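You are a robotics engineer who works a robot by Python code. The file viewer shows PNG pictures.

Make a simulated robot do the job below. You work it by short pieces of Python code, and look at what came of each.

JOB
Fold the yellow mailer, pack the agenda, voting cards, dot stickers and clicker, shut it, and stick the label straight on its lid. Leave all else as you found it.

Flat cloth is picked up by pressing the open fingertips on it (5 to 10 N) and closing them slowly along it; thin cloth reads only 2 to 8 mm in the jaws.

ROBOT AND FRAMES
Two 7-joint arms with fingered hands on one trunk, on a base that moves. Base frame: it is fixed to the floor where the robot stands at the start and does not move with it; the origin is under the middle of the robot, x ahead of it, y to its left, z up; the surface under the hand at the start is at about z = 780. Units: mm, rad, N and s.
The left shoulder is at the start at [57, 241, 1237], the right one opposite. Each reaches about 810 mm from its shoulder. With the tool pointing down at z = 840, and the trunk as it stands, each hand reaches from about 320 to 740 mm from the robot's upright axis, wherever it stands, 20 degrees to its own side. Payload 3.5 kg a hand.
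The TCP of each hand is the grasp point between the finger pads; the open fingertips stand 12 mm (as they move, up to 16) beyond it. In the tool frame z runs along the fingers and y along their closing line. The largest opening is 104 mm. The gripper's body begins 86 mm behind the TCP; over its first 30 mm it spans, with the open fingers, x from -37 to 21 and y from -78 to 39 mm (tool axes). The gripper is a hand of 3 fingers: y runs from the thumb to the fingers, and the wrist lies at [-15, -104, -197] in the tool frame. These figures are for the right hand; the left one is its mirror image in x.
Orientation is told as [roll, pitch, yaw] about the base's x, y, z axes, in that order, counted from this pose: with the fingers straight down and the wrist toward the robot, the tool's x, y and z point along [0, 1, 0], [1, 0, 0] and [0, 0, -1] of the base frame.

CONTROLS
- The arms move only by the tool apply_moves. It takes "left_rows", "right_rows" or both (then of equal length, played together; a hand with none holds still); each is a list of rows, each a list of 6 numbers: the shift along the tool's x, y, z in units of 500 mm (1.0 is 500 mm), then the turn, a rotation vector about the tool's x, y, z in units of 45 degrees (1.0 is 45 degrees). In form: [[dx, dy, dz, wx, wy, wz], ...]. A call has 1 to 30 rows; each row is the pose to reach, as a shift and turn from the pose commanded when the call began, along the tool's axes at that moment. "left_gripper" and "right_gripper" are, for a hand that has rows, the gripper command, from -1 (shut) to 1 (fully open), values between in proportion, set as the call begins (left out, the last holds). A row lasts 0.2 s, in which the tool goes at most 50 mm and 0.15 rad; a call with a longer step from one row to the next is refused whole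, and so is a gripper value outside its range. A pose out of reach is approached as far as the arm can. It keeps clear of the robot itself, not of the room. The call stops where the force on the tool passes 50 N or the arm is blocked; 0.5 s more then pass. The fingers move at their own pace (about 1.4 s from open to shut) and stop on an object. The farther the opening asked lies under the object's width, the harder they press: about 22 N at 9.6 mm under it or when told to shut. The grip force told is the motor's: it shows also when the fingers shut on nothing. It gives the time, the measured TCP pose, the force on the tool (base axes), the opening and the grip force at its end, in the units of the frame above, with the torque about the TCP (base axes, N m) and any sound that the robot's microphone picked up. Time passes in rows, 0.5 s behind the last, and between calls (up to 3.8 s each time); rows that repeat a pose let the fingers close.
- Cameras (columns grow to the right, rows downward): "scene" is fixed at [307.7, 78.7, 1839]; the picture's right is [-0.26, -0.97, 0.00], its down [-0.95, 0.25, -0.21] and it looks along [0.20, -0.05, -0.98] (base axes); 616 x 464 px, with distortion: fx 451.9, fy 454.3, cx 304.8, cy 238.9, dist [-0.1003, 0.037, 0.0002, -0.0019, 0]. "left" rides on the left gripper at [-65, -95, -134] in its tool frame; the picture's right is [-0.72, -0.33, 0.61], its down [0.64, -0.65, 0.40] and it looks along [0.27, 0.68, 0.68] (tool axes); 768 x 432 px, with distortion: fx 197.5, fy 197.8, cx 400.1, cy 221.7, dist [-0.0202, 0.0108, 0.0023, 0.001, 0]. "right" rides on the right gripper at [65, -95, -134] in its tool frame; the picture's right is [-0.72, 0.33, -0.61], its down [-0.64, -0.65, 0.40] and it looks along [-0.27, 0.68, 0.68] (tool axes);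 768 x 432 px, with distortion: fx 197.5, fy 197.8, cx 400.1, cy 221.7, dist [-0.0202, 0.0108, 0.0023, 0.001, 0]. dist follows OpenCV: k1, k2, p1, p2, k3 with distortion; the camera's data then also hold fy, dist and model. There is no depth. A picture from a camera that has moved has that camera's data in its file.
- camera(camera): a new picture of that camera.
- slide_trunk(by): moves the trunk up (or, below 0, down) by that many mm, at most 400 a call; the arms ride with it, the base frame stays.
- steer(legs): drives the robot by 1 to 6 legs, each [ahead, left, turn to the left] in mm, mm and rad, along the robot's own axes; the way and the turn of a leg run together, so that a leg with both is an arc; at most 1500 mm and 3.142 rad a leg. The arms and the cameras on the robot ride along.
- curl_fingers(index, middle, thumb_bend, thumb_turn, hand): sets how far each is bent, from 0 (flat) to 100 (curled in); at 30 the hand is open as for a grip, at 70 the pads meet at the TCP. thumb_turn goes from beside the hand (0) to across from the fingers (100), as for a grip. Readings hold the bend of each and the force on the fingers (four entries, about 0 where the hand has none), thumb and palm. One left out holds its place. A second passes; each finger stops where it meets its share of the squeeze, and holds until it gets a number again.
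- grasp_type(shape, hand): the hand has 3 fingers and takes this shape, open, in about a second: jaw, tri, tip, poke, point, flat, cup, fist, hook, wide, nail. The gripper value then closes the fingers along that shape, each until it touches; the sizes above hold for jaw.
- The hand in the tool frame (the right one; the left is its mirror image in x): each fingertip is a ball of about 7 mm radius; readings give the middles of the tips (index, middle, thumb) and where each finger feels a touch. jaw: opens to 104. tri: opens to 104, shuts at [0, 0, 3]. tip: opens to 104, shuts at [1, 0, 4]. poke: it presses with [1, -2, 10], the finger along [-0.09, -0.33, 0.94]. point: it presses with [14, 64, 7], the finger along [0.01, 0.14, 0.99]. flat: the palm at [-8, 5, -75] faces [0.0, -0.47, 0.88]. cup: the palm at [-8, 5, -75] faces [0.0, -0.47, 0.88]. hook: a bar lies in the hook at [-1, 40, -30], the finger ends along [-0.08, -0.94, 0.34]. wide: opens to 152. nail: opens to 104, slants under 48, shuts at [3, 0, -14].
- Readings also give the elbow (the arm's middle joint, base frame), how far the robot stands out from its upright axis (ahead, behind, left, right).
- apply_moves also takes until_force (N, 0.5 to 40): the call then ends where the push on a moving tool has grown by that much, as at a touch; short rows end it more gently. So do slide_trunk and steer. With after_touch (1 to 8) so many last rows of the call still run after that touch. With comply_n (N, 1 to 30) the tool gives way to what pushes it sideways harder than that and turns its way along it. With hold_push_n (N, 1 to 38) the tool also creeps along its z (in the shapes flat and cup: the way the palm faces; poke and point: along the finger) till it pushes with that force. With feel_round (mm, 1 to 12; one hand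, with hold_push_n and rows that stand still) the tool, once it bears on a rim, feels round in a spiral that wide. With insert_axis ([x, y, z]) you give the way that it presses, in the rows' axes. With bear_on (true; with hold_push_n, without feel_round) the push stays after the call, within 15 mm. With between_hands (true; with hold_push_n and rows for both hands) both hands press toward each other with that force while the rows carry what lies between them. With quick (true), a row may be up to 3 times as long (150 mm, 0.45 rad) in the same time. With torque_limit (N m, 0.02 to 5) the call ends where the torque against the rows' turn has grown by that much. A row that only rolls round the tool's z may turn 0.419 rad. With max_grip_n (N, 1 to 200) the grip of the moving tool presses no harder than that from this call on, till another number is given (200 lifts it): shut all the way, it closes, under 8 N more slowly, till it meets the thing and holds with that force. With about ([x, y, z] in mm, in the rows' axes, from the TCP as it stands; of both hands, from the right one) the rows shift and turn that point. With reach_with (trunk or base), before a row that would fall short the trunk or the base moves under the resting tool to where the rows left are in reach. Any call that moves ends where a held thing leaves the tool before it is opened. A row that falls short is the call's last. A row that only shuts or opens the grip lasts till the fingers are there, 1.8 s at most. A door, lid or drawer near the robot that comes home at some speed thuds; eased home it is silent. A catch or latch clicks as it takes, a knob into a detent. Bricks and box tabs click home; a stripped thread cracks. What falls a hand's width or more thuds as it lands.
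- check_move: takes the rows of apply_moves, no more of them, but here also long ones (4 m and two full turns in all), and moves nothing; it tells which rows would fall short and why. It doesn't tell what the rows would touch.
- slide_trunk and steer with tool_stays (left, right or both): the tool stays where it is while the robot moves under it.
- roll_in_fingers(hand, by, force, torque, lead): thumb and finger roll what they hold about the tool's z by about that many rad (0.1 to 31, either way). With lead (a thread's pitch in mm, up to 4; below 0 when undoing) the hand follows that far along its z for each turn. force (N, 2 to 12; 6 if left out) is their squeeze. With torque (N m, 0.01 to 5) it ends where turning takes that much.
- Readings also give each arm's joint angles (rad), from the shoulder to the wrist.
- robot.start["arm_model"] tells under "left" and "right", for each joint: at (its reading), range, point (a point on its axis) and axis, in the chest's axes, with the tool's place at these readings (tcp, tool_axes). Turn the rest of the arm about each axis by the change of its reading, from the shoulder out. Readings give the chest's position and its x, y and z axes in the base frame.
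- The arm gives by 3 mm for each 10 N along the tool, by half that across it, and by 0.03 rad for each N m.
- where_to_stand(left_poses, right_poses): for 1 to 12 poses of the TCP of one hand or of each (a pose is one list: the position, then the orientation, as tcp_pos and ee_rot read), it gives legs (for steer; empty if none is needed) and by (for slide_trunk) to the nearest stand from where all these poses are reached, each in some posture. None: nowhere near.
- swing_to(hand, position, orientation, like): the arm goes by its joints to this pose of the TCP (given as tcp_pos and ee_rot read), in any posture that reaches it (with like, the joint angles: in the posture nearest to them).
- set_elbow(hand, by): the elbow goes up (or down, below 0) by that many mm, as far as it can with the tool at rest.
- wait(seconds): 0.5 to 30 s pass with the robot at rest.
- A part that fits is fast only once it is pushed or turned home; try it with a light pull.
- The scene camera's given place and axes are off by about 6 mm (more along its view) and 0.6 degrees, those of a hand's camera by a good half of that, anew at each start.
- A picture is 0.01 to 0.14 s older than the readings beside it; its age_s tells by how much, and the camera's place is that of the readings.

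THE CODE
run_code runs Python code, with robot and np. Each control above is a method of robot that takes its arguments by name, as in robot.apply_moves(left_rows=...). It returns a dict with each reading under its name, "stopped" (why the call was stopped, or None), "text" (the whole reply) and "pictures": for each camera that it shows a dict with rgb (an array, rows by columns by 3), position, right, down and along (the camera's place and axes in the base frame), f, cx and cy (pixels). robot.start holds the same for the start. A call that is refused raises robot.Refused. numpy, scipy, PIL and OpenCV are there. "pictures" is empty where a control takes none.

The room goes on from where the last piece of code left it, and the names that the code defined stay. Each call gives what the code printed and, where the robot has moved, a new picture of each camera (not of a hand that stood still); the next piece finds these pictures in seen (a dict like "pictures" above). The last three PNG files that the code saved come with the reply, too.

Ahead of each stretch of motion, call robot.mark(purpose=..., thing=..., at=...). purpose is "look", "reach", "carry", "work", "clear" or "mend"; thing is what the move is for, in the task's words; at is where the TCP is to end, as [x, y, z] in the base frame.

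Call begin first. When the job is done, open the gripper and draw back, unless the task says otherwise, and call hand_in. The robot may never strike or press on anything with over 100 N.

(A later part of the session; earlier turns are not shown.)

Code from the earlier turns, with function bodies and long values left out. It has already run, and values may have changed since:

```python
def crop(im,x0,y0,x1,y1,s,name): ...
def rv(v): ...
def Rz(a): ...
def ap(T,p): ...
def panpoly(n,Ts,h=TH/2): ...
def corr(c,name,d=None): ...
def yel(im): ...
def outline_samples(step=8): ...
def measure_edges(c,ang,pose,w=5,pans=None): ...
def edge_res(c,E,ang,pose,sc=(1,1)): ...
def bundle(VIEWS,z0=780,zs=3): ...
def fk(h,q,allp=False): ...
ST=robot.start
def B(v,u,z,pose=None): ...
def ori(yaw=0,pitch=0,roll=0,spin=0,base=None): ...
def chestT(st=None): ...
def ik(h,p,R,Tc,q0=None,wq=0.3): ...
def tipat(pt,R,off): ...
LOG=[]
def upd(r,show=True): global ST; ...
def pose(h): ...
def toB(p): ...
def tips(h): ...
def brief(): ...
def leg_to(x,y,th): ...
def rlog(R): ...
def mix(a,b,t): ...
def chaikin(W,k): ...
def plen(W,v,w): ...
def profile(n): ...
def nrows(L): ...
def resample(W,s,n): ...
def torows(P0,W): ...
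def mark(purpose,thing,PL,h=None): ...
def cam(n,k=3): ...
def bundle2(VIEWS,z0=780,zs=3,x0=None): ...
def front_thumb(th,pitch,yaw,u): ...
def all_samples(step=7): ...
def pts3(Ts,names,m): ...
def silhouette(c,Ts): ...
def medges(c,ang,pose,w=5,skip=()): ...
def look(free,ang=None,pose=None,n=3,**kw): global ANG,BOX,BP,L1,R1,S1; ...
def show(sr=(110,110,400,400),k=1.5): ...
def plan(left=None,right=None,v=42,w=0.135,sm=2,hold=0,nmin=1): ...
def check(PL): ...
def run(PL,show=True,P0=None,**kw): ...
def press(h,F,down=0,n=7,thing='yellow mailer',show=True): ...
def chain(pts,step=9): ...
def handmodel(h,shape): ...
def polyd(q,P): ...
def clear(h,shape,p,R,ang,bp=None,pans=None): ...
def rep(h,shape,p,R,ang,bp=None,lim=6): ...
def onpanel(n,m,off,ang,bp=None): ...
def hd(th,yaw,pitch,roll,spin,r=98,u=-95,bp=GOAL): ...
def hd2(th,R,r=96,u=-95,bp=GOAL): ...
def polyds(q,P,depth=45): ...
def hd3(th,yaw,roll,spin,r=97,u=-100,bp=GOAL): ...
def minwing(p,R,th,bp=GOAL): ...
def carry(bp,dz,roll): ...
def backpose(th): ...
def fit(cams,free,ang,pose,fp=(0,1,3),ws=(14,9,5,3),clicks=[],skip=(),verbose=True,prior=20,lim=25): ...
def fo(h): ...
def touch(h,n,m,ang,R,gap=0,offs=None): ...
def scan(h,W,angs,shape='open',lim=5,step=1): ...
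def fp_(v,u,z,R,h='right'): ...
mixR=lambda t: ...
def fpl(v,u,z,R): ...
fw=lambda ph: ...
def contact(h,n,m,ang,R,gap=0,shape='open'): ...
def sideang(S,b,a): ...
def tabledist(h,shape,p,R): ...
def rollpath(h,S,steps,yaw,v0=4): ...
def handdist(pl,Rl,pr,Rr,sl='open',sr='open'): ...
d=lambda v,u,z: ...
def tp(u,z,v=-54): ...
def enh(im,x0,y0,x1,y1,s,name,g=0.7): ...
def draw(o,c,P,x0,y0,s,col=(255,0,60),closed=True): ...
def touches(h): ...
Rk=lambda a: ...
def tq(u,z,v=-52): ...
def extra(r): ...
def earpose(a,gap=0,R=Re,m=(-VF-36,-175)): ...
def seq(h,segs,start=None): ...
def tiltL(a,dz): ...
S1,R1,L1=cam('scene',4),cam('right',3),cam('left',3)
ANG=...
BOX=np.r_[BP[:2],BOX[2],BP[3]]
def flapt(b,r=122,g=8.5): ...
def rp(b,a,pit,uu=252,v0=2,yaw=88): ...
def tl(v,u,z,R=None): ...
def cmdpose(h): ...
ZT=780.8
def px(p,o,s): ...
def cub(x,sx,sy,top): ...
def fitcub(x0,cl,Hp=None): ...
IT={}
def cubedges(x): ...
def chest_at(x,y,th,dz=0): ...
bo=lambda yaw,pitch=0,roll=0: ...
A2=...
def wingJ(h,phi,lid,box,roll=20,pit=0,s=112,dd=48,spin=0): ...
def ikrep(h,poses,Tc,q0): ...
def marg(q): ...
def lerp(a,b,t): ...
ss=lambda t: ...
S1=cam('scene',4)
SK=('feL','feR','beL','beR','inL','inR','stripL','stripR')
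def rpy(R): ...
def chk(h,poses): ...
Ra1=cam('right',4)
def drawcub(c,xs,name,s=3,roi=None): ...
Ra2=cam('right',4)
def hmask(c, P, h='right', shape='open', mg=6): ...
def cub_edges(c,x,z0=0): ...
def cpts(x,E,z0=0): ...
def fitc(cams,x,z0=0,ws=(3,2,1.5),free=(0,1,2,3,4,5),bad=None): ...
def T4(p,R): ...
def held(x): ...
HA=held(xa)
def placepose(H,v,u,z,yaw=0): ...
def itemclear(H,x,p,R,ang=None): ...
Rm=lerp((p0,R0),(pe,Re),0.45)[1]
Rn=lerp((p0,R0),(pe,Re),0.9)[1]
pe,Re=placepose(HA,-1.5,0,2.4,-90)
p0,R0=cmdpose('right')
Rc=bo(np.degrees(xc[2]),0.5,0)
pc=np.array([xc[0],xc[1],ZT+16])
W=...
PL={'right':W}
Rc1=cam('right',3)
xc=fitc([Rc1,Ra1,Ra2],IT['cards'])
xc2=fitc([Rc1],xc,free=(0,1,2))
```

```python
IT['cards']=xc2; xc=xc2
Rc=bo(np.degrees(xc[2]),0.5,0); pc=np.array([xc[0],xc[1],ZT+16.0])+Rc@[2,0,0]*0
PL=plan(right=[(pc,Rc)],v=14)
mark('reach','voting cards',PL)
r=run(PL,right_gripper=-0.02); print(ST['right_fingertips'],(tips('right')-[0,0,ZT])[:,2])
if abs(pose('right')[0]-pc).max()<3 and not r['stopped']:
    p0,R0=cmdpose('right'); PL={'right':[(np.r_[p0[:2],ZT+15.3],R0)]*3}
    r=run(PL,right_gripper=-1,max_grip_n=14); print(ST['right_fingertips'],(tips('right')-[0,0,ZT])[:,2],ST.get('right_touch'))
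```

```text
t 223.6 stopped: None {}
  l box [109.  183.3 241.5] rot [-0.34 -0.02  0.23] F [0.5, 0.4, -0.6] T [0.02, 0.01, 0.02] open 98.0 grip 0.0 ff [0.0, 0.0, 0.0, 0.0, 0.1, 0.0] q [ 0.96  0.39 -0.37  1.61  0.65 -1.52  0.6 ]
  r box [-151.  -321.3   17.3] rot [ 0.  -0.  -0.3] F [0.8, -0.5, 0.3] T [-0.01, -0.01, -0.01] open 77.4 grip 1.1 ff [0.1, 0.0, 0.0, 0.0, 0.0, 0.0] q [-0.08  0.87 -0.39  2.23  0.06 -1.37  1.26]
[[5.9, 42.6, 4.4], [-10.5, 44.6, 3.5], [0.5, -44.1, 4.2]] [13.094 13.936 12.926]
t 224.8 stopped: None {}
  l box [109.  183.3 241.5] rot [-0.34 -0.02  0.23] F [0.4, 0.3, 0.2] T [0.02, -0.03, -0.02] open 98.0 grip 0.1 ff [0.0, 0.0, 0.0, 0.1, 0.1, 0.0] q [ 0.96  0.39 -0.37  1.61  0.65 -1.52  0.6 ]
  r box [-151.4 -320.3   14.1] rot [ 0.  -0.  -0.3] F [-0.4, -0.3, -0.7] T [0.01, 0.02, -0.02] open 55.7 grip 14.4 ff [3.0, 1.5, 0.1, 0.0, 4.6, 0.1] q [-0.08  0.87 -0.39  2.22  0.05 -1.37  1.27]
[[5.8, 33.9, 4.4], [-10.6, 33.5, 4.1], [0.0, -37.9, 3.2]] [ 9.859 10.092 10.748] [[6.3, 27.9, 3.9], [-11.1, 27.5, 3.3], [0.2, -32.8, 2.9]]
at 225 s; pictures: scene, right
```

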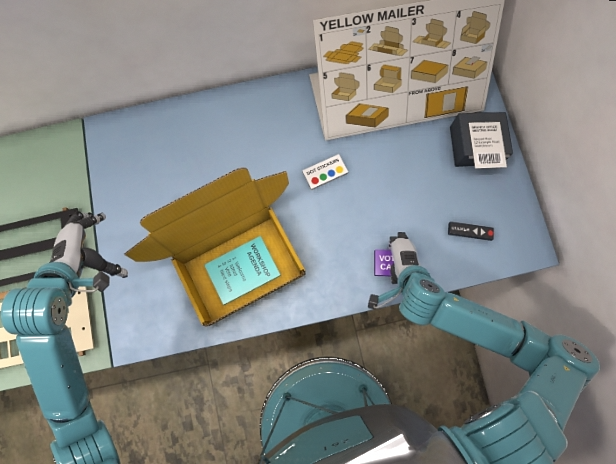

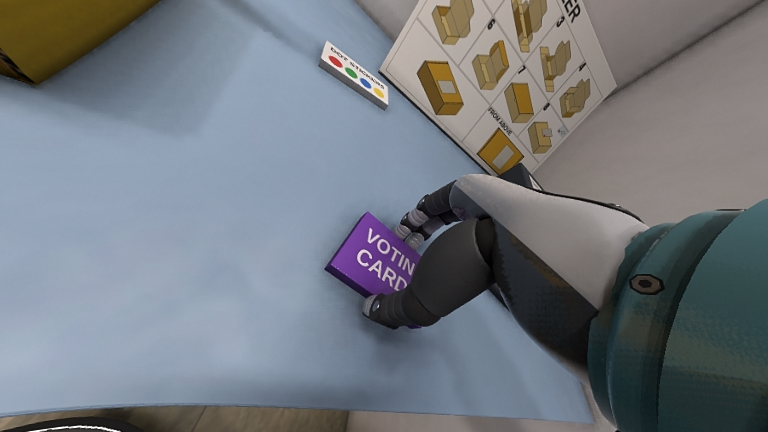

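```python
Rc2=cam('right',3); xg=fitc([Rc2],IT['cards'],free=(0,1,2)); HC=held(xg); print(HC[:3,3])
look(['lid','wingL','wingR','tuck'],skip=SK)
xab=fitc([S1,L1],np.r_[B(-1.5,0,0)[:2],BOX[3]-np.pi/2,146.4,103.3,9],z0=2.4,free=(0,1,2)); print(toB(np.r_[xab[:2],ZT]))
pe,Re=placepose(HC,-2,0,2.4+9.0+0.3,0)
p0,R0=cmdpose('right'); Rm=lerp((p0,R0),(pe,Re),0.5)[1]
W=seq('right',[([(p0+[0,0,10],R0)],10,0.1,0),([(p0+[0,10,85],R0),(B(-45,-170,116),Rm),(pe+[0,0,92],Re),(pe+[0,0,18],Re)],40,0.125,2),([(pe,Re)],10,0.1,0)])
PL={'right':W}
print(check(PL))
for p,R in W: print(toB(p).round(0),rep('right','open',p,R,ANG,BOX,12),itemclear(HC,IT['cards'],p,R))
```

```text
[63] med 0.1 [ 411.375 -150.431   -0.295   59.611   88.996   13.044]
[-1.618 -1.273 14.089]
n [213, 14, 67] med 0.56 pose [491.217 194.185 780.8     0.241   0.      0.   ] {'lid': (-2.6, 0.2), 'wingL': (-1.0, 0.9), 'wingR': (7.5, 0.4), 'tuck': (3.2, 0.8)}
[102, 58] med 0.34 [488.958 196.304  -1.353 146.4   103.3     9.   ]
[-1.686  2.598  0.   ]
17 rows; every row is in reach
[-158. -315.   24.] {} ('sideR', 160.6)
[-158. -313.   41.] {} ('sideR', 158.5)
[-155. -307.   71.] {} ('sideR', 152.0)
[-138. -285.   95.] {} ('sideR', 125.9)
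[-116. -256.  105.] {} ('sideR', 93.0)
[ -92. -228.  109.] {} ('sideR', 60.4)
[ -71. -197.  112.] {} ('sideR', 31.3)
[ -53. -164.  114.] {} ('stripR', 22.7)
[ -38. -130.  116.] {} ('stripR', 24.3)
[-26. -95. 117.] {} ('stripR', 25.3)
[-16. -59. 117.] {} ('stripR', 26.6)
[ -7. -23. 110.] {} ('front', 47.4)
[-1.  2. 85.] {} ('front', 51.3)
[-1.  2. 57.] {} ('front', 49.4)
[-1.  2. 44.] {} ('front', 48.4)
[-1.  2. 35.] {} ('front', 47.8)
[-1.  2. 26.] {} ('front', 47.2)
at 225 s; pictures: scene
```

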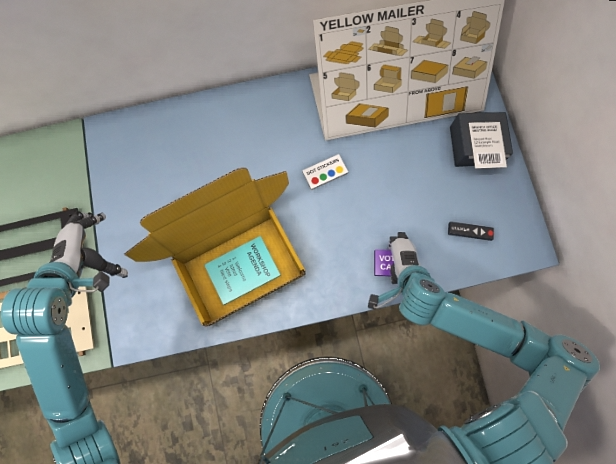

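```python
BOX=np.array([490.6,197.3,780.8,0.221]); ANG={**A2,'lid':-1,'wingL':1,'wingR':1}
pe,Re=placepose(HC,-2,0,2.4+9.0+0.3,0)
W=seq('right',[([(p0+[0,0,10],R0)],10,0.1,0),([(p0+[0,10,85],R0),(B(-45,-170,116),Rm),(pe+[0,0,92],Re),(pe+[0,0,18],Re)],40,0.125,2),([(pe,Re)],10,0.1,0)])
PL={'right':W}
mark('carry','voting cards',PL)
r=run(PL); print(toB(pe),[toB(t) for t in tips('right')])
```

```text
t 228.5 stopped: None {}
  l box [108.4 182.6 241.5] rot [-0.34 -0.02  0.23] F [0.6, 0.4, -0.1] T [0.02, 0.0, 0.0] open 98.0 grip 0.0 ff [0.0, 0.0, 0.0, 0.1, 0.0, 0.0] q [ 0.96  0.39 -0.37  1.61  0.65 -1.52  0.6 ]
  r box [ 0.6  2.  26.2] rot [ 0.   -0.    0.22] F [0.1, -0.1, 0.0] T [-0.01, 0.01, 0.0] open 53.2 grip 13.7 ff [9.0, 4.6, 0.1, 0.0, 13.7, 0.0] q [ 0.7   0.09 -0.96  1.52  0.   -1.39  0.95]
[-0.774  1.554 25.8  ] [array([34.488,  7.738, 21.919]), array([33.437, -9.059, 22.166]), array([-36.828,   3.35 ,  22.591])]
at 229 s; pictures: scene, right
```

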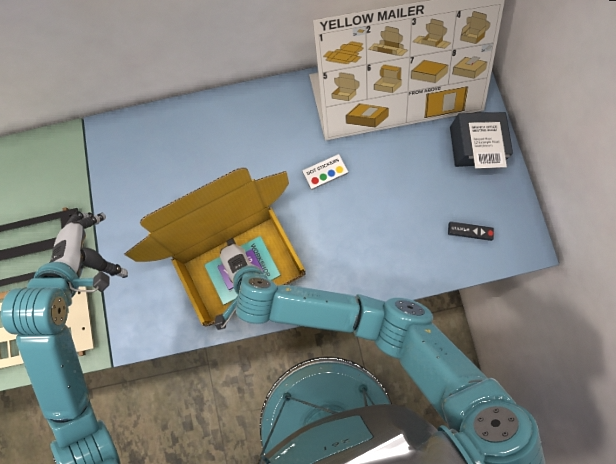

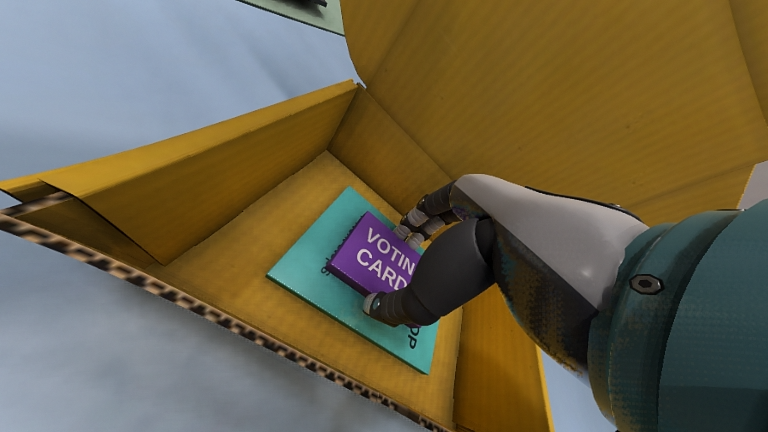

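```python
xs=fitc([Rc1,Rc2,Ra1,S1],IT['stickers']); IT['stickers']=xs
p0,R0=cmdpose('right')
Rs=bo(np.degrees(xs[2]),0.5,0); ps=np.array([xs[0],xs[1],ZT+11])
W=[(p0-[0,0,0.7],R0)]*2
W+=seq('right',[([(p0+[0,0,88],R0),(B(5,-215,114),R0),(ps+[-30,-10,80],Rs),(ps+[0,0,32],Rs)],40,0.13,2)],W[-1])
PL={'right':W}; c_=check(PL); print(c_)
cl=[(toB(p).round(0),rep('right','open',p,R,ANG,BOX,14)) for p,R in W]
for x in cl: print(x)
```

```text
[75, 85, 95, 100] med 0.3 [669.209 -56.564   0.177  51.661  98.947   9.732]
15 rows; every row is in reach
(array([ 1.,  2., 26.]), {'floor/index': 13.7, 'floor/middle': 12.6, 'floor/thumb': 13.8, 'front/thumb': 13.9, 'back/index': 12.9, 'back/middle': 11.9})
(array([ 1.,  2., 26.]), {'floor/index': 13.7, 'floor/middle': 12.6, 'floor/thumb': 13.8, 'front/thumb': 13.9, 'back/index': 12.9, 'back/middle': 11.9})
(array([ 1.,  2., 43.]), {'back/middle': 13.3})
(array([ 1.,  2., 76.]), {})
(array([  1., -23., 102.]), {})
(array([  2., -60., 112.]), {})
(array([  3., -99., 114.]), {})
(array([   4., -137.,  114.]), {})
(array([   9., -175.,  113.]), {'wingR/index': 11.8})
(array([  19., -212.,  110.]), {})
(array([  38., -245.,  105.]), {})
(array([  66., -270.,   96.]), {})
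(array([  94., -287.,   77.]), {})
(array([ 111., -288.,   54.]), {})
(array([ 119., -287.,   43.]), {})
at 229 s; pictures: scene
```

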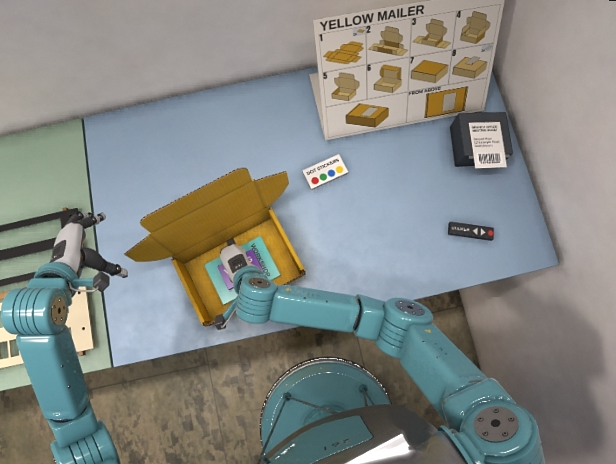

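```python
mark('reach','dot stickers',PL)
r=run(PL,right_gripper=-0.05); print(pose('right')[0]-W[-1][0])
Rs1=cam('right',3)
xs=fitc([Rs1,Rc1,Rc2,Ra1],IT['stickers']); xs2=fitc([Rs1],xs,free=(0,1,2))
drawcub(Rs1,[xs2],'a.png',4,(250,170,480,400))
```

```text
t 233.0 stopped: None {}
  l box [108.4 182.6 241.5] rot [-0.34 -0.02  0.23] F [-0.1, 0.0, 0.2] T [-0.01, -0.03, -0.04] open 98.0 grip 0.1 ff [0.0, 0.0, 0.0, 0.0, 0.0, 0.1] q [ 0.96  0.39 -0.37  1.61  0.65 -1.52  0.6 ]
  r box [ 117.5 -285.4   42.9] rot [ 0.   -0.01  0.18] F [0.1, 0.1, 0.3] T [0.01, 0.02, 0.01] open 72.3 grip 0.1 ff [0.0, 0.0, 0.1, 0.0, 0.1, 0.1] q [ 0.83  0.48 -0.6   1.2   0.5  -1.02  0.37]
[-1.409  1.164 -0.1  ]
[76, 85, 73, 80] med 0.5 [671.066 -56.513   0.168  52.248  98.796   9.319]
[77] med 0.26 [671.581 -56.991   0.173  52.248  98.796   9.319]
at 233 s; pictures: scene, right, a.png
```

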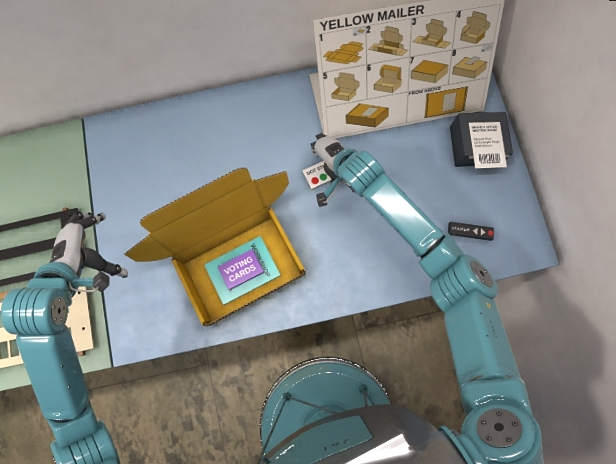

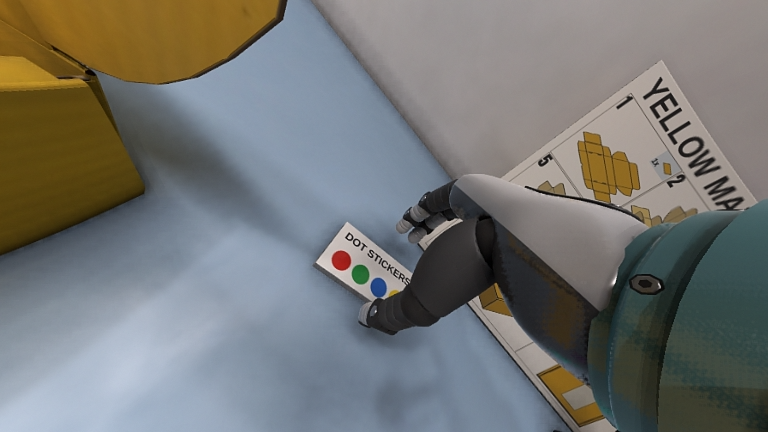

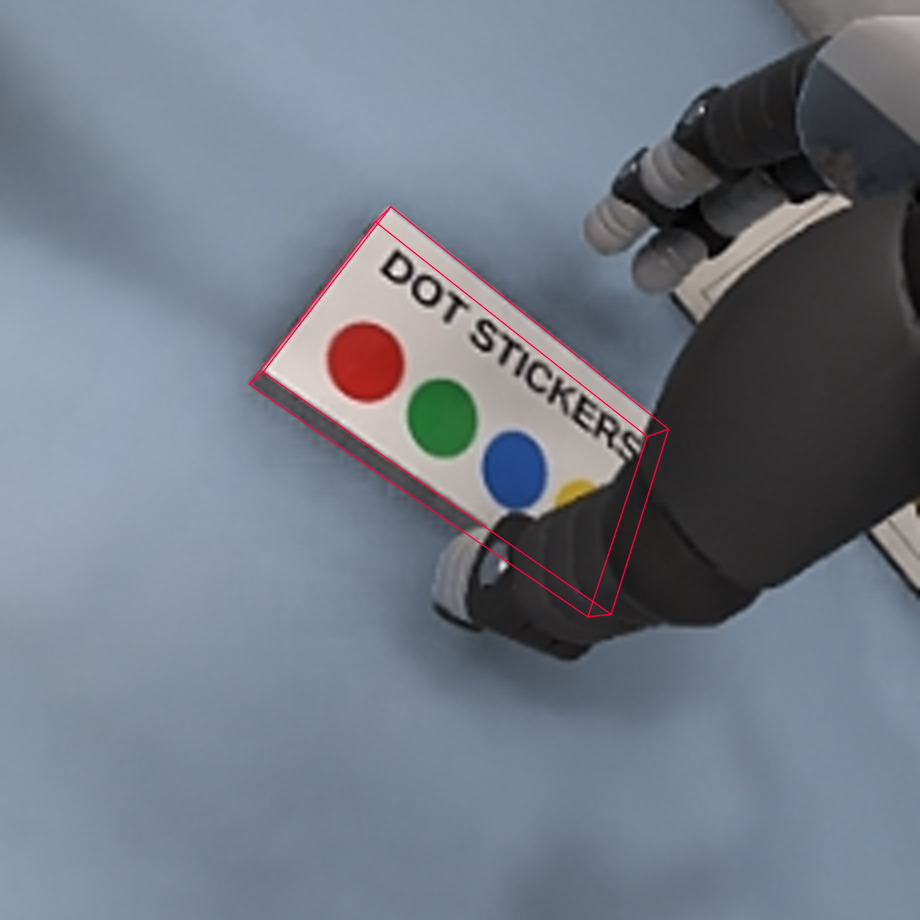

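```python
IT['stickers']=xs2; xs=xs2
Rs=bo(np.degrees(xs[2]),0.5,0); ps=np.array([xs[0],xs[1],ZT+11.8])
PL=plan(right=[(ps,Rs)],v=13)
mark('reach','dot stickers',PL)
r=run(PL); print(ST['right_fingertips'],(tips('right')-[0,0,ZT])[:,2],pose('right')[0]-ps)
if abs(pose('right')[0]-ps).max()<3.5 and not r['stopped']:
    p0,R0=cmdpose('right'); PL={'right':[(np.r_[ps[:2],ZT+10.3],R0)]*3}
    r=run(PL,right_gripper=-1,max_grip_n=12); print(ST['right_fingertips'],(tips('right')-[0,0,ZT])[:,2],ST.get('right_touch'))
```

```text
t 234.2 stopped: None {}
  l box [108.4 182.6 241.5] rot [-0.34 -0.02  0.23] F [-0.4, 0.0, 0.9] T [-0.01, 0.01, 0.02] open 98.0 grip 0.0 ff [0.0, 0.0, 0.0, 0.0, 0.0, 0.0] q [ 0.96  0.39 -0.37  1.61  0.65 -1.52  0.6 ]
  r box [ 122.7 -291.3   12.9] rot [-0.01 -0.01  0.18] F [-1.0, 0.0, -0.3] T [0.01, -0.03, 0.01] open 72.3 grip 0.2 ff [0.0, 0.0, 0.1, 0.0, 0.0, 0.0] q [ 0.83  0.44 -0.61  1.06  0.49 -0.92  0.33]
[[5.9, 43.0, 4.0], [-11.2, 43.3, 3.9], [0.3, -44.3, 3.5]] [9.117 9.338 9.132] [ 2.619 -3.009  1.1  ]
t 235.2 stopped: None {}
  l box [108.2 182.7 241.6] rot [-0.34 -0.02  0.23] F [-0.6, -0.5, -0.5] T [-0.04, -0.03, 0.02] open 98.0 grip 0.0 ff [0.0, 0.0, 0.1, 0.0, 0.0, 0.0] q [ 0.96  0.39 -0.37  1.61  0.65 -1.52  0.6 ]
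  r box [ 117.6 -287.2   11.3] rot [-0.01 -0.01  0.18] F [-0.2, 0.4, 2.6] T [0.03, 0.11, -0.01] open 51.3 grip 0.1 ff [0.3, 0.7, 0.0, 0.0, 2.6, 0.0] q [ 0.82  0.44 -0.61  1.09  0.48 -0.93  0.35]
[[5.5, 29.4, 4.0], [-10.6, 30.6, 4.9], [0.1, -36.0, 3.3]] [7.438 6.658 7.783] [None, [-8.1, 26.7, 10.2], [2.7, -38.7, 9.5]]
at 235 s; pictures: scene, right
```

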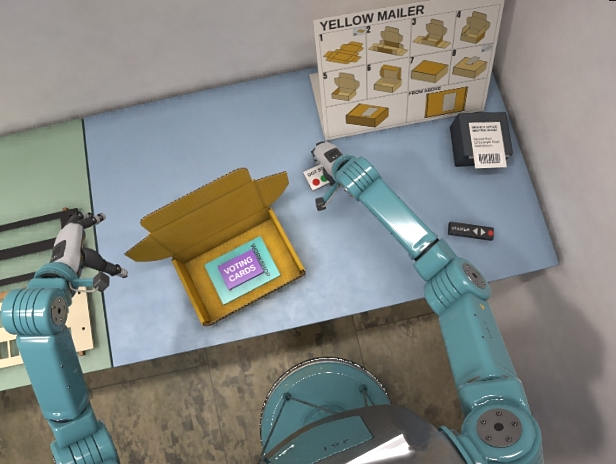

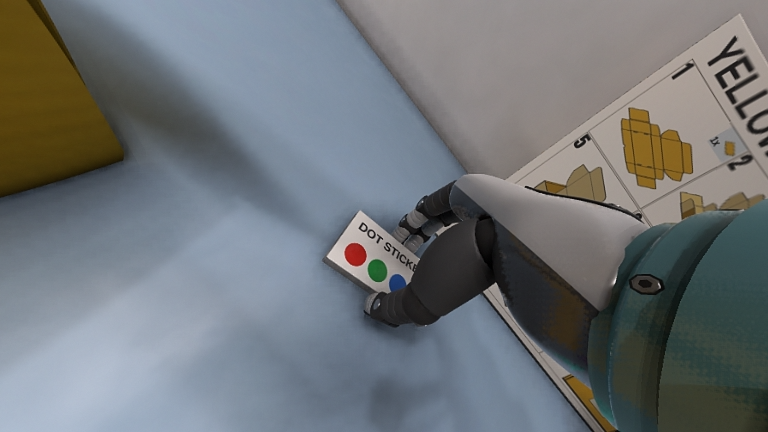

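```python
r=robot.camera(camera='right'); print([k for k in r if k!='pictures'])
if 'right_grasp_force' in r: upd(r)
else: upd(robot.wait(seconds=0.5))
print(ST['right_fingertips'],(tips('right')-[0,0,ZT])[:,2],ST.get('right_touch'))
```

```text
['stopped', 'text', 'taken']
t 235.7 stopped: None {}
  l box [108.2 182.6 241.6] rot [-0.34 -0.02  0.23] F [0.6, -0.2, 0.3] T [0.0, 0.01, 0.01] open 98.0 grip 0.1 ff [0.0, 0.1, 0.0, 0.0, 0.1, 0.0] q [ 0.96  0.39 -0.37  1.61  0.65 -1.52  0.6 ]
  r box [ 117.6 -287.4   11.1] rot [-0.01 -0.01  0.18] F [-0.8, -0.4, 2.8] T [-0.02, 0.09, -0.02] open 47.2 grip 11.8 ff [3.5, 1.8, 0.1, 0.1, 7.6, 0.0] q [ 0.82  0.44 -0.61  1.09  0.48 -0.93  0.35]
[[5.6, 26.6, 3.7], [-11.1, 27.3, 4.3], [-0.3, -34.8, 3.2]] [7.521 7.042 7.693] [[6.1, 22.8, 5.7], [-10.3, 23.3, 4.7], [1.6, -33.1, 5.5]]
at 236 s; pictures: scene, right
```

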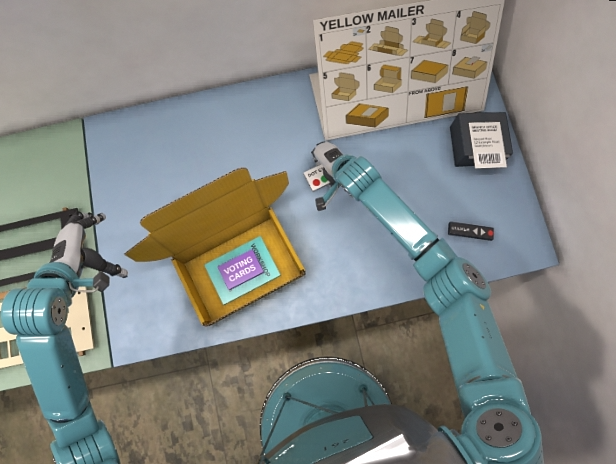

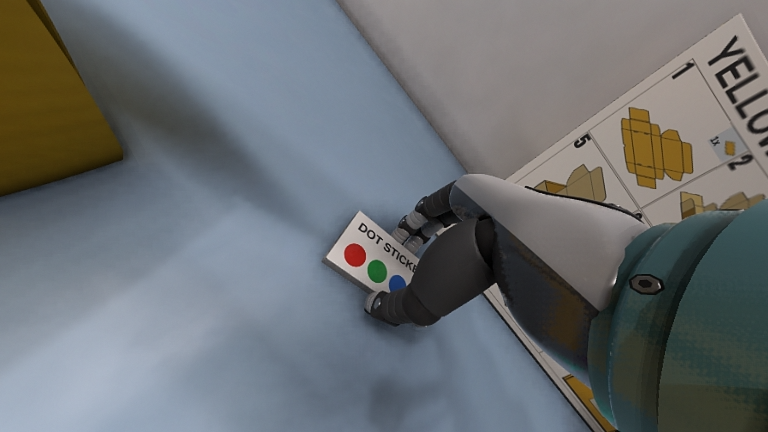

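```python
Rs2=cam('right',3); xg=fitc([Rs2],IT['stickers'],free=(0,1,2),ws=(5,3,2)); HS=held(xg); print(HS[:3,3])
Sx=cam('scene',3); Lx=cam('left',3)
xcb=fitc([Sx,Lx],np.r_[B(-1,0,0)[:2],BOX[3],IT['cards'][3:]],z0=11.4,free=(0,1,2)); cb=toB(np.r_[xcb[:2],ZT]); print(cb)
pe,Re=placepose(HS,-1,0,11.4+13.0+0.3,0)
p0,R0=cmdpose('right')
W=seq('right',[([(p0+[0,0,9],R0)],10,0.1,0),([(p0+[-20,-5,70],R0),(B(0,-255,112),Re),(pe+[0,0,80],Re),(pe+[0,0,16],Re)],40,0.125,2),([(pe,Re)],9,0.1,0)])
PL={'right':W}
print(check(PL))
ok=True
for p,R in W:
    a,b=rep('right','open',p,R,ANG,BOX,8),itemclear(HS,IT['stickers'],p,R); print(toB(p).round(0),a,b)
```

```text
[49] med 0.51 [671.321 -57.015   0.204  52.248  98.796   9.319]
[-0.177  2.957 11.119]
[100, 57] med 0.35 [487.905 198.358   0.192  59.611  88.996  13.044]
[-2.398  1.623  0.   ]
16 rows; every row is in reach
[ 118. -287.   20.] {} ('sideR', 114.9)
[ 112. -287.   37.] {} ('wingR', 108.3)
[  98. -286.   67.] {} ('wingR', 90.2)
[  68. -278.   89.] {} ('wingR', 71.7)
[  34. -264.  101.] {} ('wingR', 59.5)
[  13. -232.  108.] {} ('wingR', 50.5)
[   3. -195.  112.] {} ('sideR', 32.0)
[  -2. -156.  113.] {} ('stripR', 25.0)
[  -2. -117.  114.] {} ('stripR', 25.6)
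[ -3. -78. 113.] {} ('stripR', 24.7)
[ -3. -39. 109.] {} ('stripR', 33.9)
[-4. -5. 93.] {} ('front', 56.8)
[-4.  0. 66.] {} ('front', 54.8)
[-4.  0. 52.] {} ('front', 53.9)
[-4.  0. 44.] {} ('front', 53.3)
[-4.  0. 36.] {} ('front', 52.8)
at 236 s; pictures: scene
```

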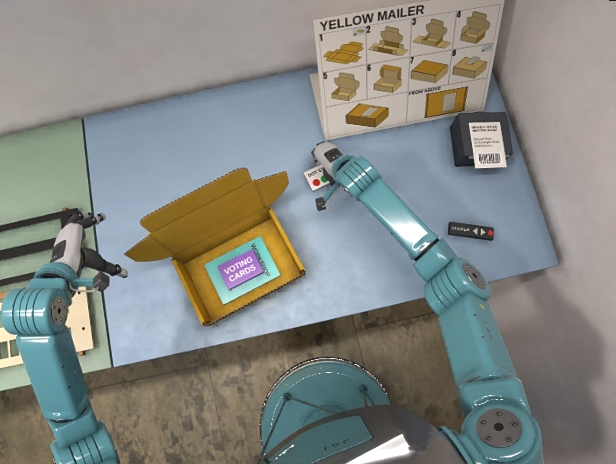

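```python
HS[:3,3]=[-0.2,-3.5,11.1]; HS[:3,:3]=pose('right')[1].T@Rz(0.18)
pe,Re=placepose(HS,-2,1,11.4+13.0+0.8,-1)
W=seq('right',[([(p0+[0,0,9],R0)],10,0.1,0),([(p0+[-20,-5,70],R0),(B(0,-255,112),Re),(pe+[0,0,80],Re),(pe+[0,0,16],Re)],40,0.125,2),([(pe,Re)],9,0.1,0)])
PL={'right':W}
mark('carry','dot stickers',PL)
r=run(PL); print(toB(pe),[toB(t) for t in tips('right')])
```

```text
t 239.3 stopped: None {}
  l box [108.2 182.5 241.7] rot [-0.34 -0.02  0.23] F [0.1, 0.3, 0.1] T [0.03, -0.02, -0.02] open 98.0 grip 0.1 ff [0.0, 0.0, 0.0, 0.1, 0.1, 0.0] q [ 0.96  0.39 -0.37  1.61  0.65 -1.52  0.6 ]
  r box [ 5.4  3.8 37.4] rot [-0.   -0.01  0.2 ] F [0.9, -0.7, 2.3] T [-0.01, 0.0, 0.0] open 43.3 grip 11.7 ff [6.9, 4.7, 0.1, 0.1, 12.3, 0.0] q [ 0.72  0.08 -0.97  1.52  0.   -1.43  0.96]
[ 1.438  1.211 36.319] [array([32.129,  8.761, 33.944]), array([32.226, -8.249, 33.417]), array([-28.297,   4.109,  33.365])]
at 239 s; pictures: scene, right
```

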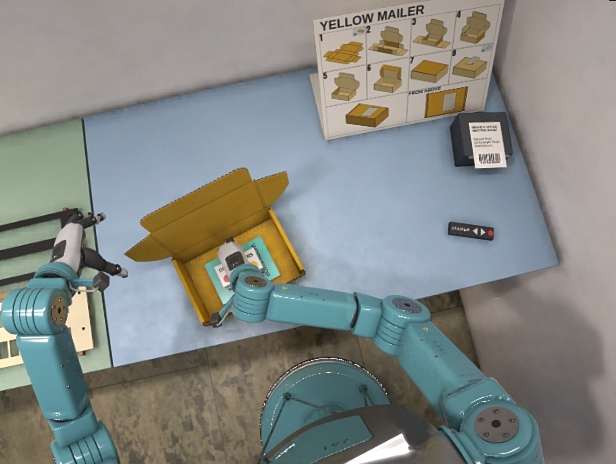

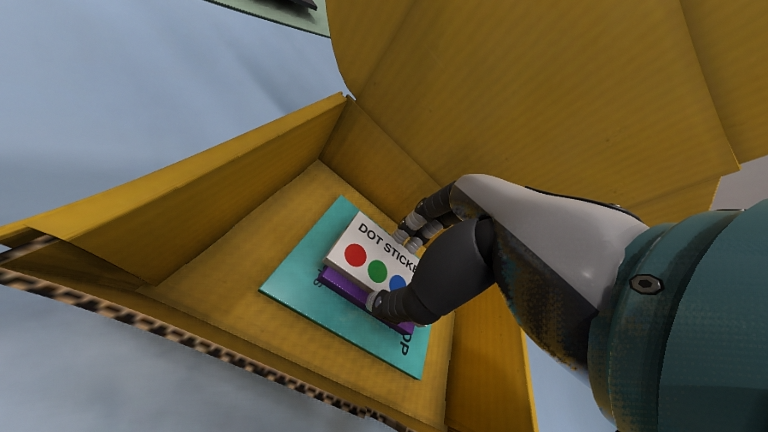

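```python
xk=fitc([Ra1,Ra2,Sx,Rc1],IT['clicker'],ws=(5,3,2)); drawcub(Ra1,[xk],'a.png',6,(0,240,180,390)); drawcub(Sx,[xk],'b.png',10,(435,205,510,255))
p0,R0=cmdpose('right')
Rk=bo(np.degrees(xk[2]),0.5,0); pk=np.array([xk[0],xk[1],ZT+12])
W=[(p0,R0)]*1
W+=seq('right',[([(p0+[0,0,80],R0),(B(-25,-170,114),lerp((p0,R0),(pk,Rk),0.3)[1]),(pk+[10,90,75],Rk),(pk+[0,0,34],Rk)],42,0.13,2)],W[-1])
PL={'right':W}; print(check(PL))
q=ST['right_joint angles']
for p,R in W:
    q,e,el,wr=ik('right',p,R,chestT(),q); print(toB(p).round(0),rep('right','open',p,R,ANG,BOX,10),el.round(0))
print([l['right_elbow'] for l in LOG[-12:] if 'right_elbow' in l])
```

```text
[46, 27, 98, 44] med 0.51 [ 435.369 -355.444   -0.393   31.281  108.635    9.726]
18 rows; every row is in reach
[ 5.  4. 37.] {'back/index': 9.0, 'back/middle': 8.4} [ 310. -100. 1004.]
[ 5.  4. 56.] {'back/middle': 9.9} [ 336. -107. 1034.]
[ 5. -0. 90.] {} [ 362. -114. 1074.]
[ -1. -31. 112.] {} [ 376. -143. 1108.]
[ -8. -71. 116.] {} [ 376. -179. 1120.]
[ -15. -111.  115.] {} [ 367. -214. 1122.]
[ -26. -151.  113.] {} [ 352. -249. 1121.]
[ -39. -190.  111.] {} [ 332. -281. 1120.]
[ -53. -228.  108.] {} [ 309. -312. 1120.]
[ -68. -266.  104.] {} [ 282. -339. 1122.]
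[ -84. -303.  101.] {} [ 254. -363. 1129.]
[-101. -341.   97.] {} [ 227. -383. 1142.]
[-117. -378.   92.] {} [ 202. -398. 1160.]
[-133. -415.   86.] {} [ 183. -409. 1182.]
[-148. -452.   77.] {} [ 170. -414. 1205.]
[-162. -488.   65.] {} [ 163. -416. 1221.]
[-171. -515.   52.] {} [ 161. -416. 1225.]
[-175. -527.   46.] {} [ 160. -416. 1226.]
[[337.7, -282.7, 1016.6], [355.5, -243.1, 1125.5], [264.9, -84.8, 967.2], [133.6, -352.6, 1021.5], [121.7, -341.7, 1009.8], [120.5, -342.2, 1008.1], [270.7, -89.3, 969.5], [309.7, -205.7, 1023.6], [312.5, -195.6, 1018.5], [310.9, -192.5, 1016.7], [310.9, -192.5, 1016.7], [275.6, -85.0, 974.3]]
at 239 s; pictures: scene, a.png, b.png
```

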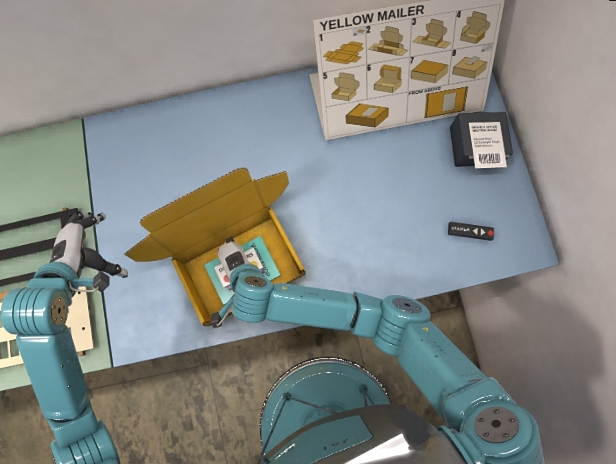

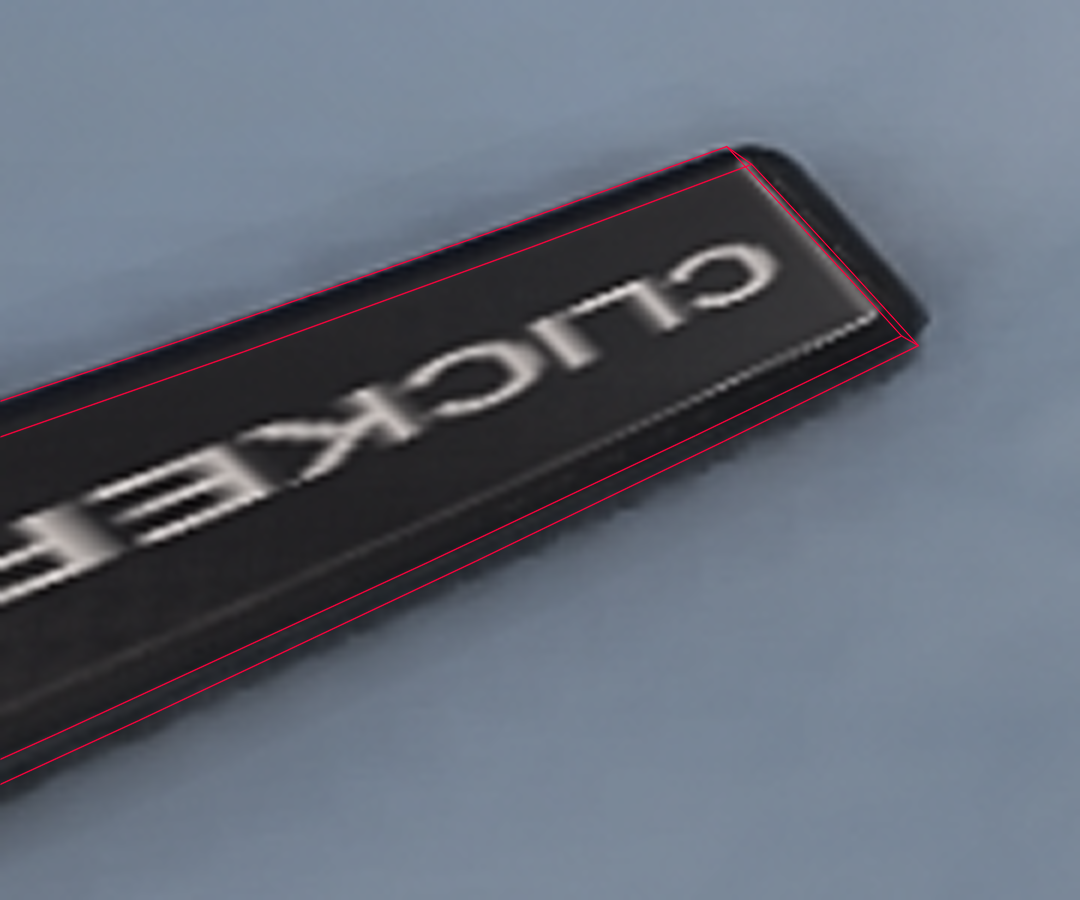

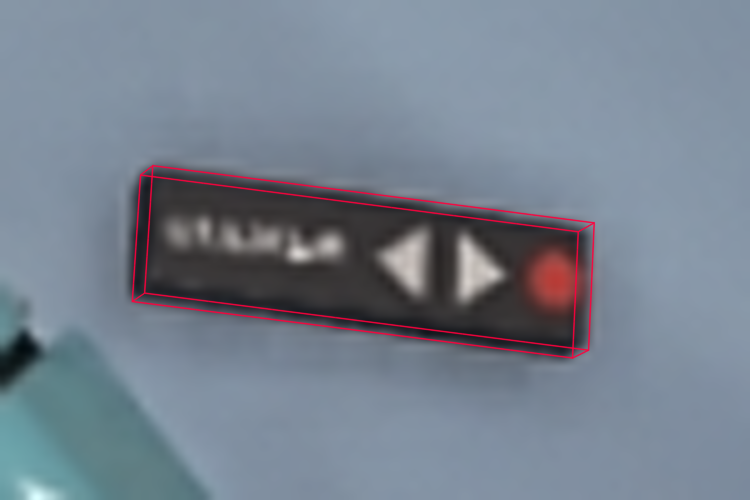

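```python
mark('reach','clicker',PL)
r=run(PL,right_gripper=-0.22); print(pose('right')[0]-W[-1][0])
Rk1=cam('right',3)
xk1=fitc([Rk1,Ra1,Sx],np.r_[xk[:4],112,13],ws=(4,3,2))
drawcub(Rk1,[xk1],'a.png',4,(250,170,480,400))
```

```text
t 244.1 stopped: None {}
  l box [108.4 182.6 241.4] rot [-0.34 -0.02  0.23] F [-0.3, 0.1, -0.3] T [0.02, 0.0, 0.03] open 98.0 grip 0.1 ff [0.0, 0.0, 0.0, 0.0, 0.0, 0.0] q [ 0.96  0.39 -0.37  1.61  0.65 -1.51  0.6 ]
  r box [-175.8 -529.1   46.7] rot [ 0.   -0.01 -0.39] F [0.0, -0.2, -0.6] T [0.03, -0.02, -0.01] open 60.2 grip 0.0 ff [0.0, 0.0, 0.0, 0.0, 0.0, 0.0] q [-0.65  1.06  0.42  1.96  0.53 -0.91  0.98]
[-0.269 -2.056  0.7  ]
[64, 46, 102] med 0.31 [ 435.294 -354.065   -0.403   31.572  111.544    8.144]
at 244 s; pictures: scene, right, a.png
```

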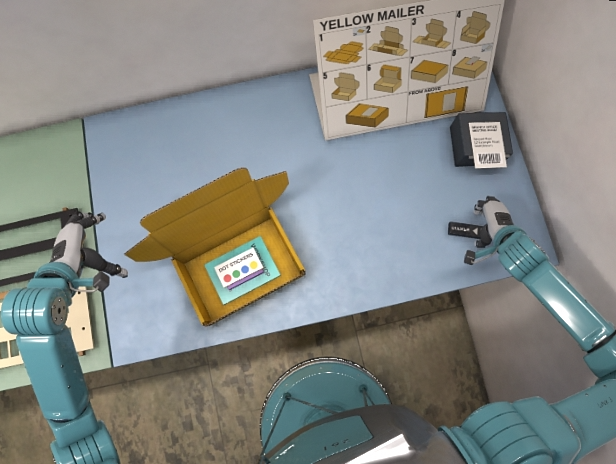

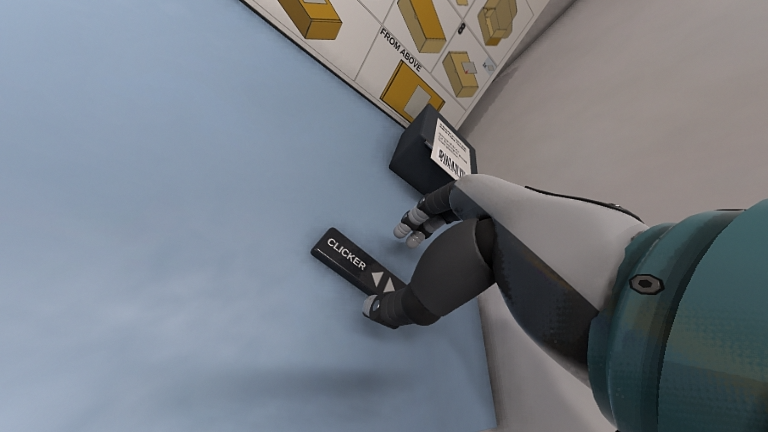

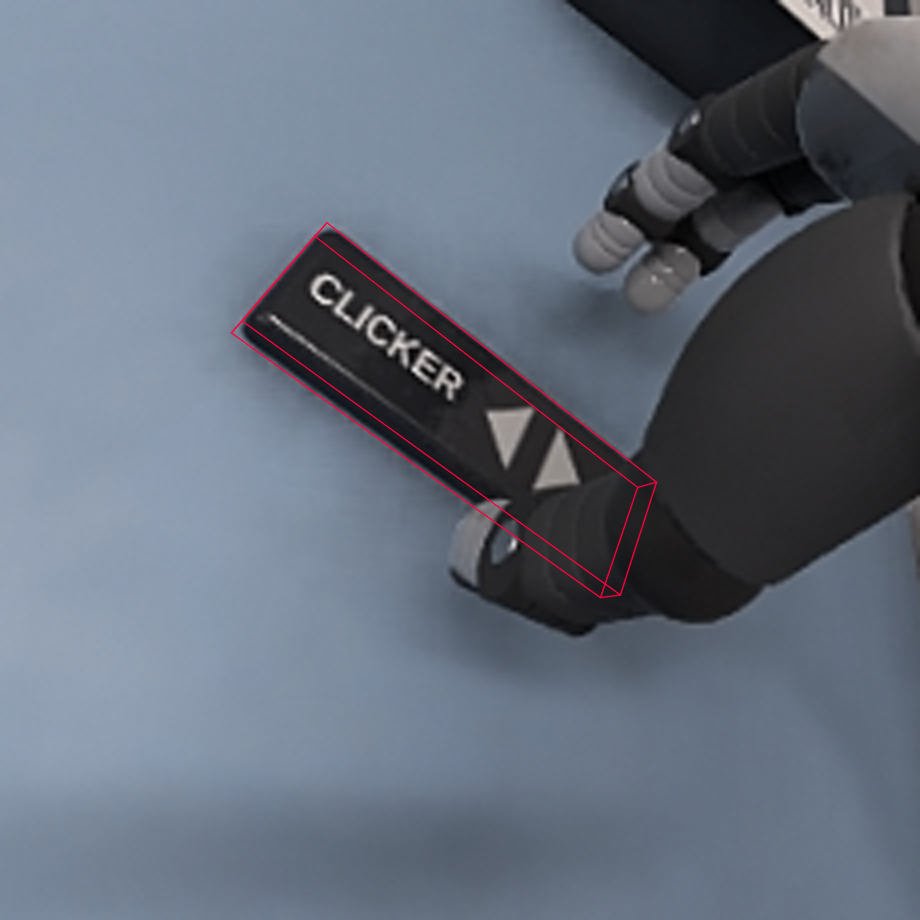

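```python
xk=np.r_[xk1[:5],12.5]; IT['clicker']=xk
Rk=bo(np.degrees(xk[2]),0.5,0); pk=np.array([xk[0],xk[1],ZT+12.3])
PL=plan(right=[(pk,Rk)],v=14)
mark('reach','clicker',PL)
r=run(PL); print(ST['right_fingertips'],(tips('right')-[0,0,ZT])[:,2],pose('right')[0]-pk)
if abs(pose('right')[0]-pk).max()<4 and not r['stopped']:
    p0,R0=cmdpose('right'); dz=max(ZT+11.4-p0[2],-2.5); PL={'right':[(p0+[0,0,dz],R0)]*4}
    r=run(PL,right_gripper=-1,max_grip_n=12); print(ST['right_fingertips'],(tips('right')-[0,0,ZT])[:,2],ST.get('right_touch'))
```

```text
t 245.3 stopped: None {}
  l box [108.3 182.5 241.8] rot [-0.34 -0.02  0.23] F [-0.4, 0.4, -0.1] T [-0.01, -0.01, 0.0] open 98.0 grip 0.0 ff [0.0, 0.1, 0.0, 0.1, 0.0, 0.1] q [ 0.96  0.39 -0.37  1.61  0.65 -1.52  0.6 ]
  r box [-172.4 -527.    11.7] rot [-0.01 -0.01 -0.41] F [0.3, 1.6, 0.3] T [-0.02, 0.05, -0.02] open 60.2 grip 0.0 ff [0.0, 0.3, 0.0, 0.1, 0.0, 0.0] q [-0.53  1.04  0.25  1.89  0.43 -0.88  1.03]
[[5.9, 37.0, 3.5], [-11.3, 37.0, 3.4], [0.0, -38.1, 3.3]] [8.418 8.638 8.133] [ 2.606 -0.635 -0.6  ]
t 246.7 stopped: None {}
  l box [108.3 182.7 241.5] rot [-0.34 -0.02  0.23] F [-0.1, -0.1, 1.3] T [-0.02, -0.01, -0.04] open 98.0 grip 0.1 ff [0.1, 0.0, 0.1, 0.0, 0.1, 0.0] q [ 0.96  0.39 -0.37  1.61  0.65 -1.52  0.6 ]
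  r box [-174.4 -525.7   11.6] rot [-0.01 -0.01 -0.41] F [-0.2, 0.4, 4.1] T [0.06, 0.04, 0.0] open 26.5 grip 0.2 ff [1.7, 1.1, 0.0, 0.1, 3.1, 0.0] q [-0.53  1.04  0.25  1.89  0.43 -0.88  1.03]
[[6.3, 18.8, 4.9], [-10.8, 16.1, 4.5], [-0.1, -26.6, 3.2]] [6.788 7.289 8.215] [[8.7, 17.8, 11.5], [-10.4, 10.7, 4.2], [1.3, -27.4, 9.0]]
at 247 s; pictures: scene, right
```

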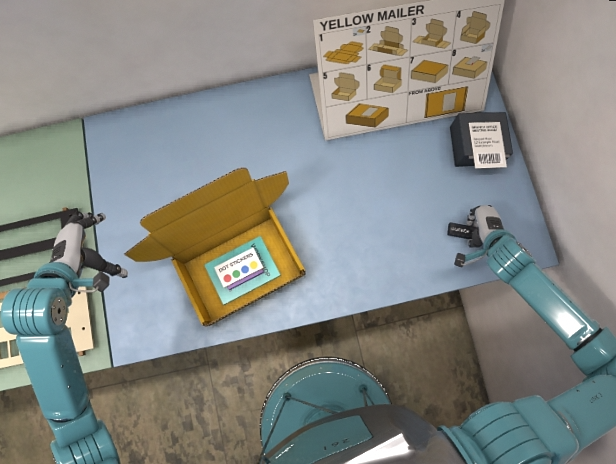

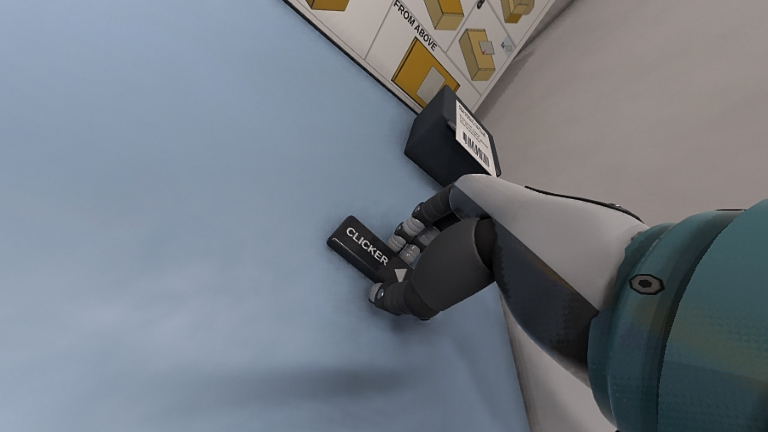

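```python
Rk2=cam('right',4); crop(Rk2['rgb'],310,190,450,330,6,'a.png')
Sx=cam('scene',3); Lx=cam('left',3)
xsb=fitc([Sx,Lx],np.r_[B(2,3,0)[:2],BOX[3],IT['stickers'][3:]],z0=25,free=(0,1,2)); sb=toB(np.r_[xsb[:2],ZT]); print(sb)
HK=held(IT['clicker']); print(HK[:3,3]); HK[:3,3]=[HK[0,3],-4,11.6]
pe,Re=placepose(HK,1,2,36.0,-1)
p0,R0=cmdpose('right')
W=[(p0,R0)]+seq('right',[([(p0+[0,0,9],R0)],10,0.1,0),([(p0+[0,10,70],R0),(B(-45,-190,118),lerp((p0,R0),(pe,Re),0.7)[1]),(pe+[0,0,70],Re),(pe+[0,0,15],Re)],42,0.125,2),([(pe,Re)],8,0.1,0)])
PL={'right':W}
print(check(PL))
for p,R in W:
    a,b=rep('right','shut',p,R,ANG,BOX,8),itemclear(HK,IT['clicker'],p,R); print(toB(p).round(0),a,b)
```

```text
[87, 68] med 0.46 [491.283 199.151   0.204  52.248  98.796   9.319]
[1.072 1.656 0.   ]
[-0.323 -0.349 11.6  ]
21 rows; every row is in reach
[-172. -527.   11.] {'table/index': 0.4, 'table/middle': 0.5, 'table/thumb': 0.8} ('sideR', 354.7)
[-172. -527.   20.] {} ('sideR', 354.7)
[-172. -524.   39.] {} ('sideR', 351.7)
[-166. -507.   66.] {} ('sideR', 333.9)
[-153. -471.   80.] {} ('sideR', 296.1)
[-138. -434.   88.] {} ('sideR', 256.3)
[-124. -396.   95.] {} ('sideR', 216.5)
[-109. -357.   99.] {} ('sideR', 176.8)
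[ -94. -319.  104.] {} ('sideR', 137.8)
[ -80. -281.  107.] {} ('sideR', 99.6)
[ -66. -242.  111.] {} ('stripR', 63.4)
[ -53. -203.  114.] {} ('sideR', 32.5)
[ -40. -164.  116.] {} ('stripR', 27.0)
[ -28. -124.  118.] {} ('stripR', 28.6)
[-18. -84. 118.] {} ('sideR', 28.8)
[ -7. -45. 115.] {} ('stripR', 30.0)
[  2.  -7. 104.] {} ('stripR', 54.0)
[ 5.  2. 77.] {} ('inL', 57.0)
[ 5.  2. 63.] {} ('inL', 57.0)
[ 5.  2. 55.] {} ('inL', 57.0)
[ 5.  2. 48.] {} ('inL', 57.0)
at 247 s; pictures: scene, a.png
```

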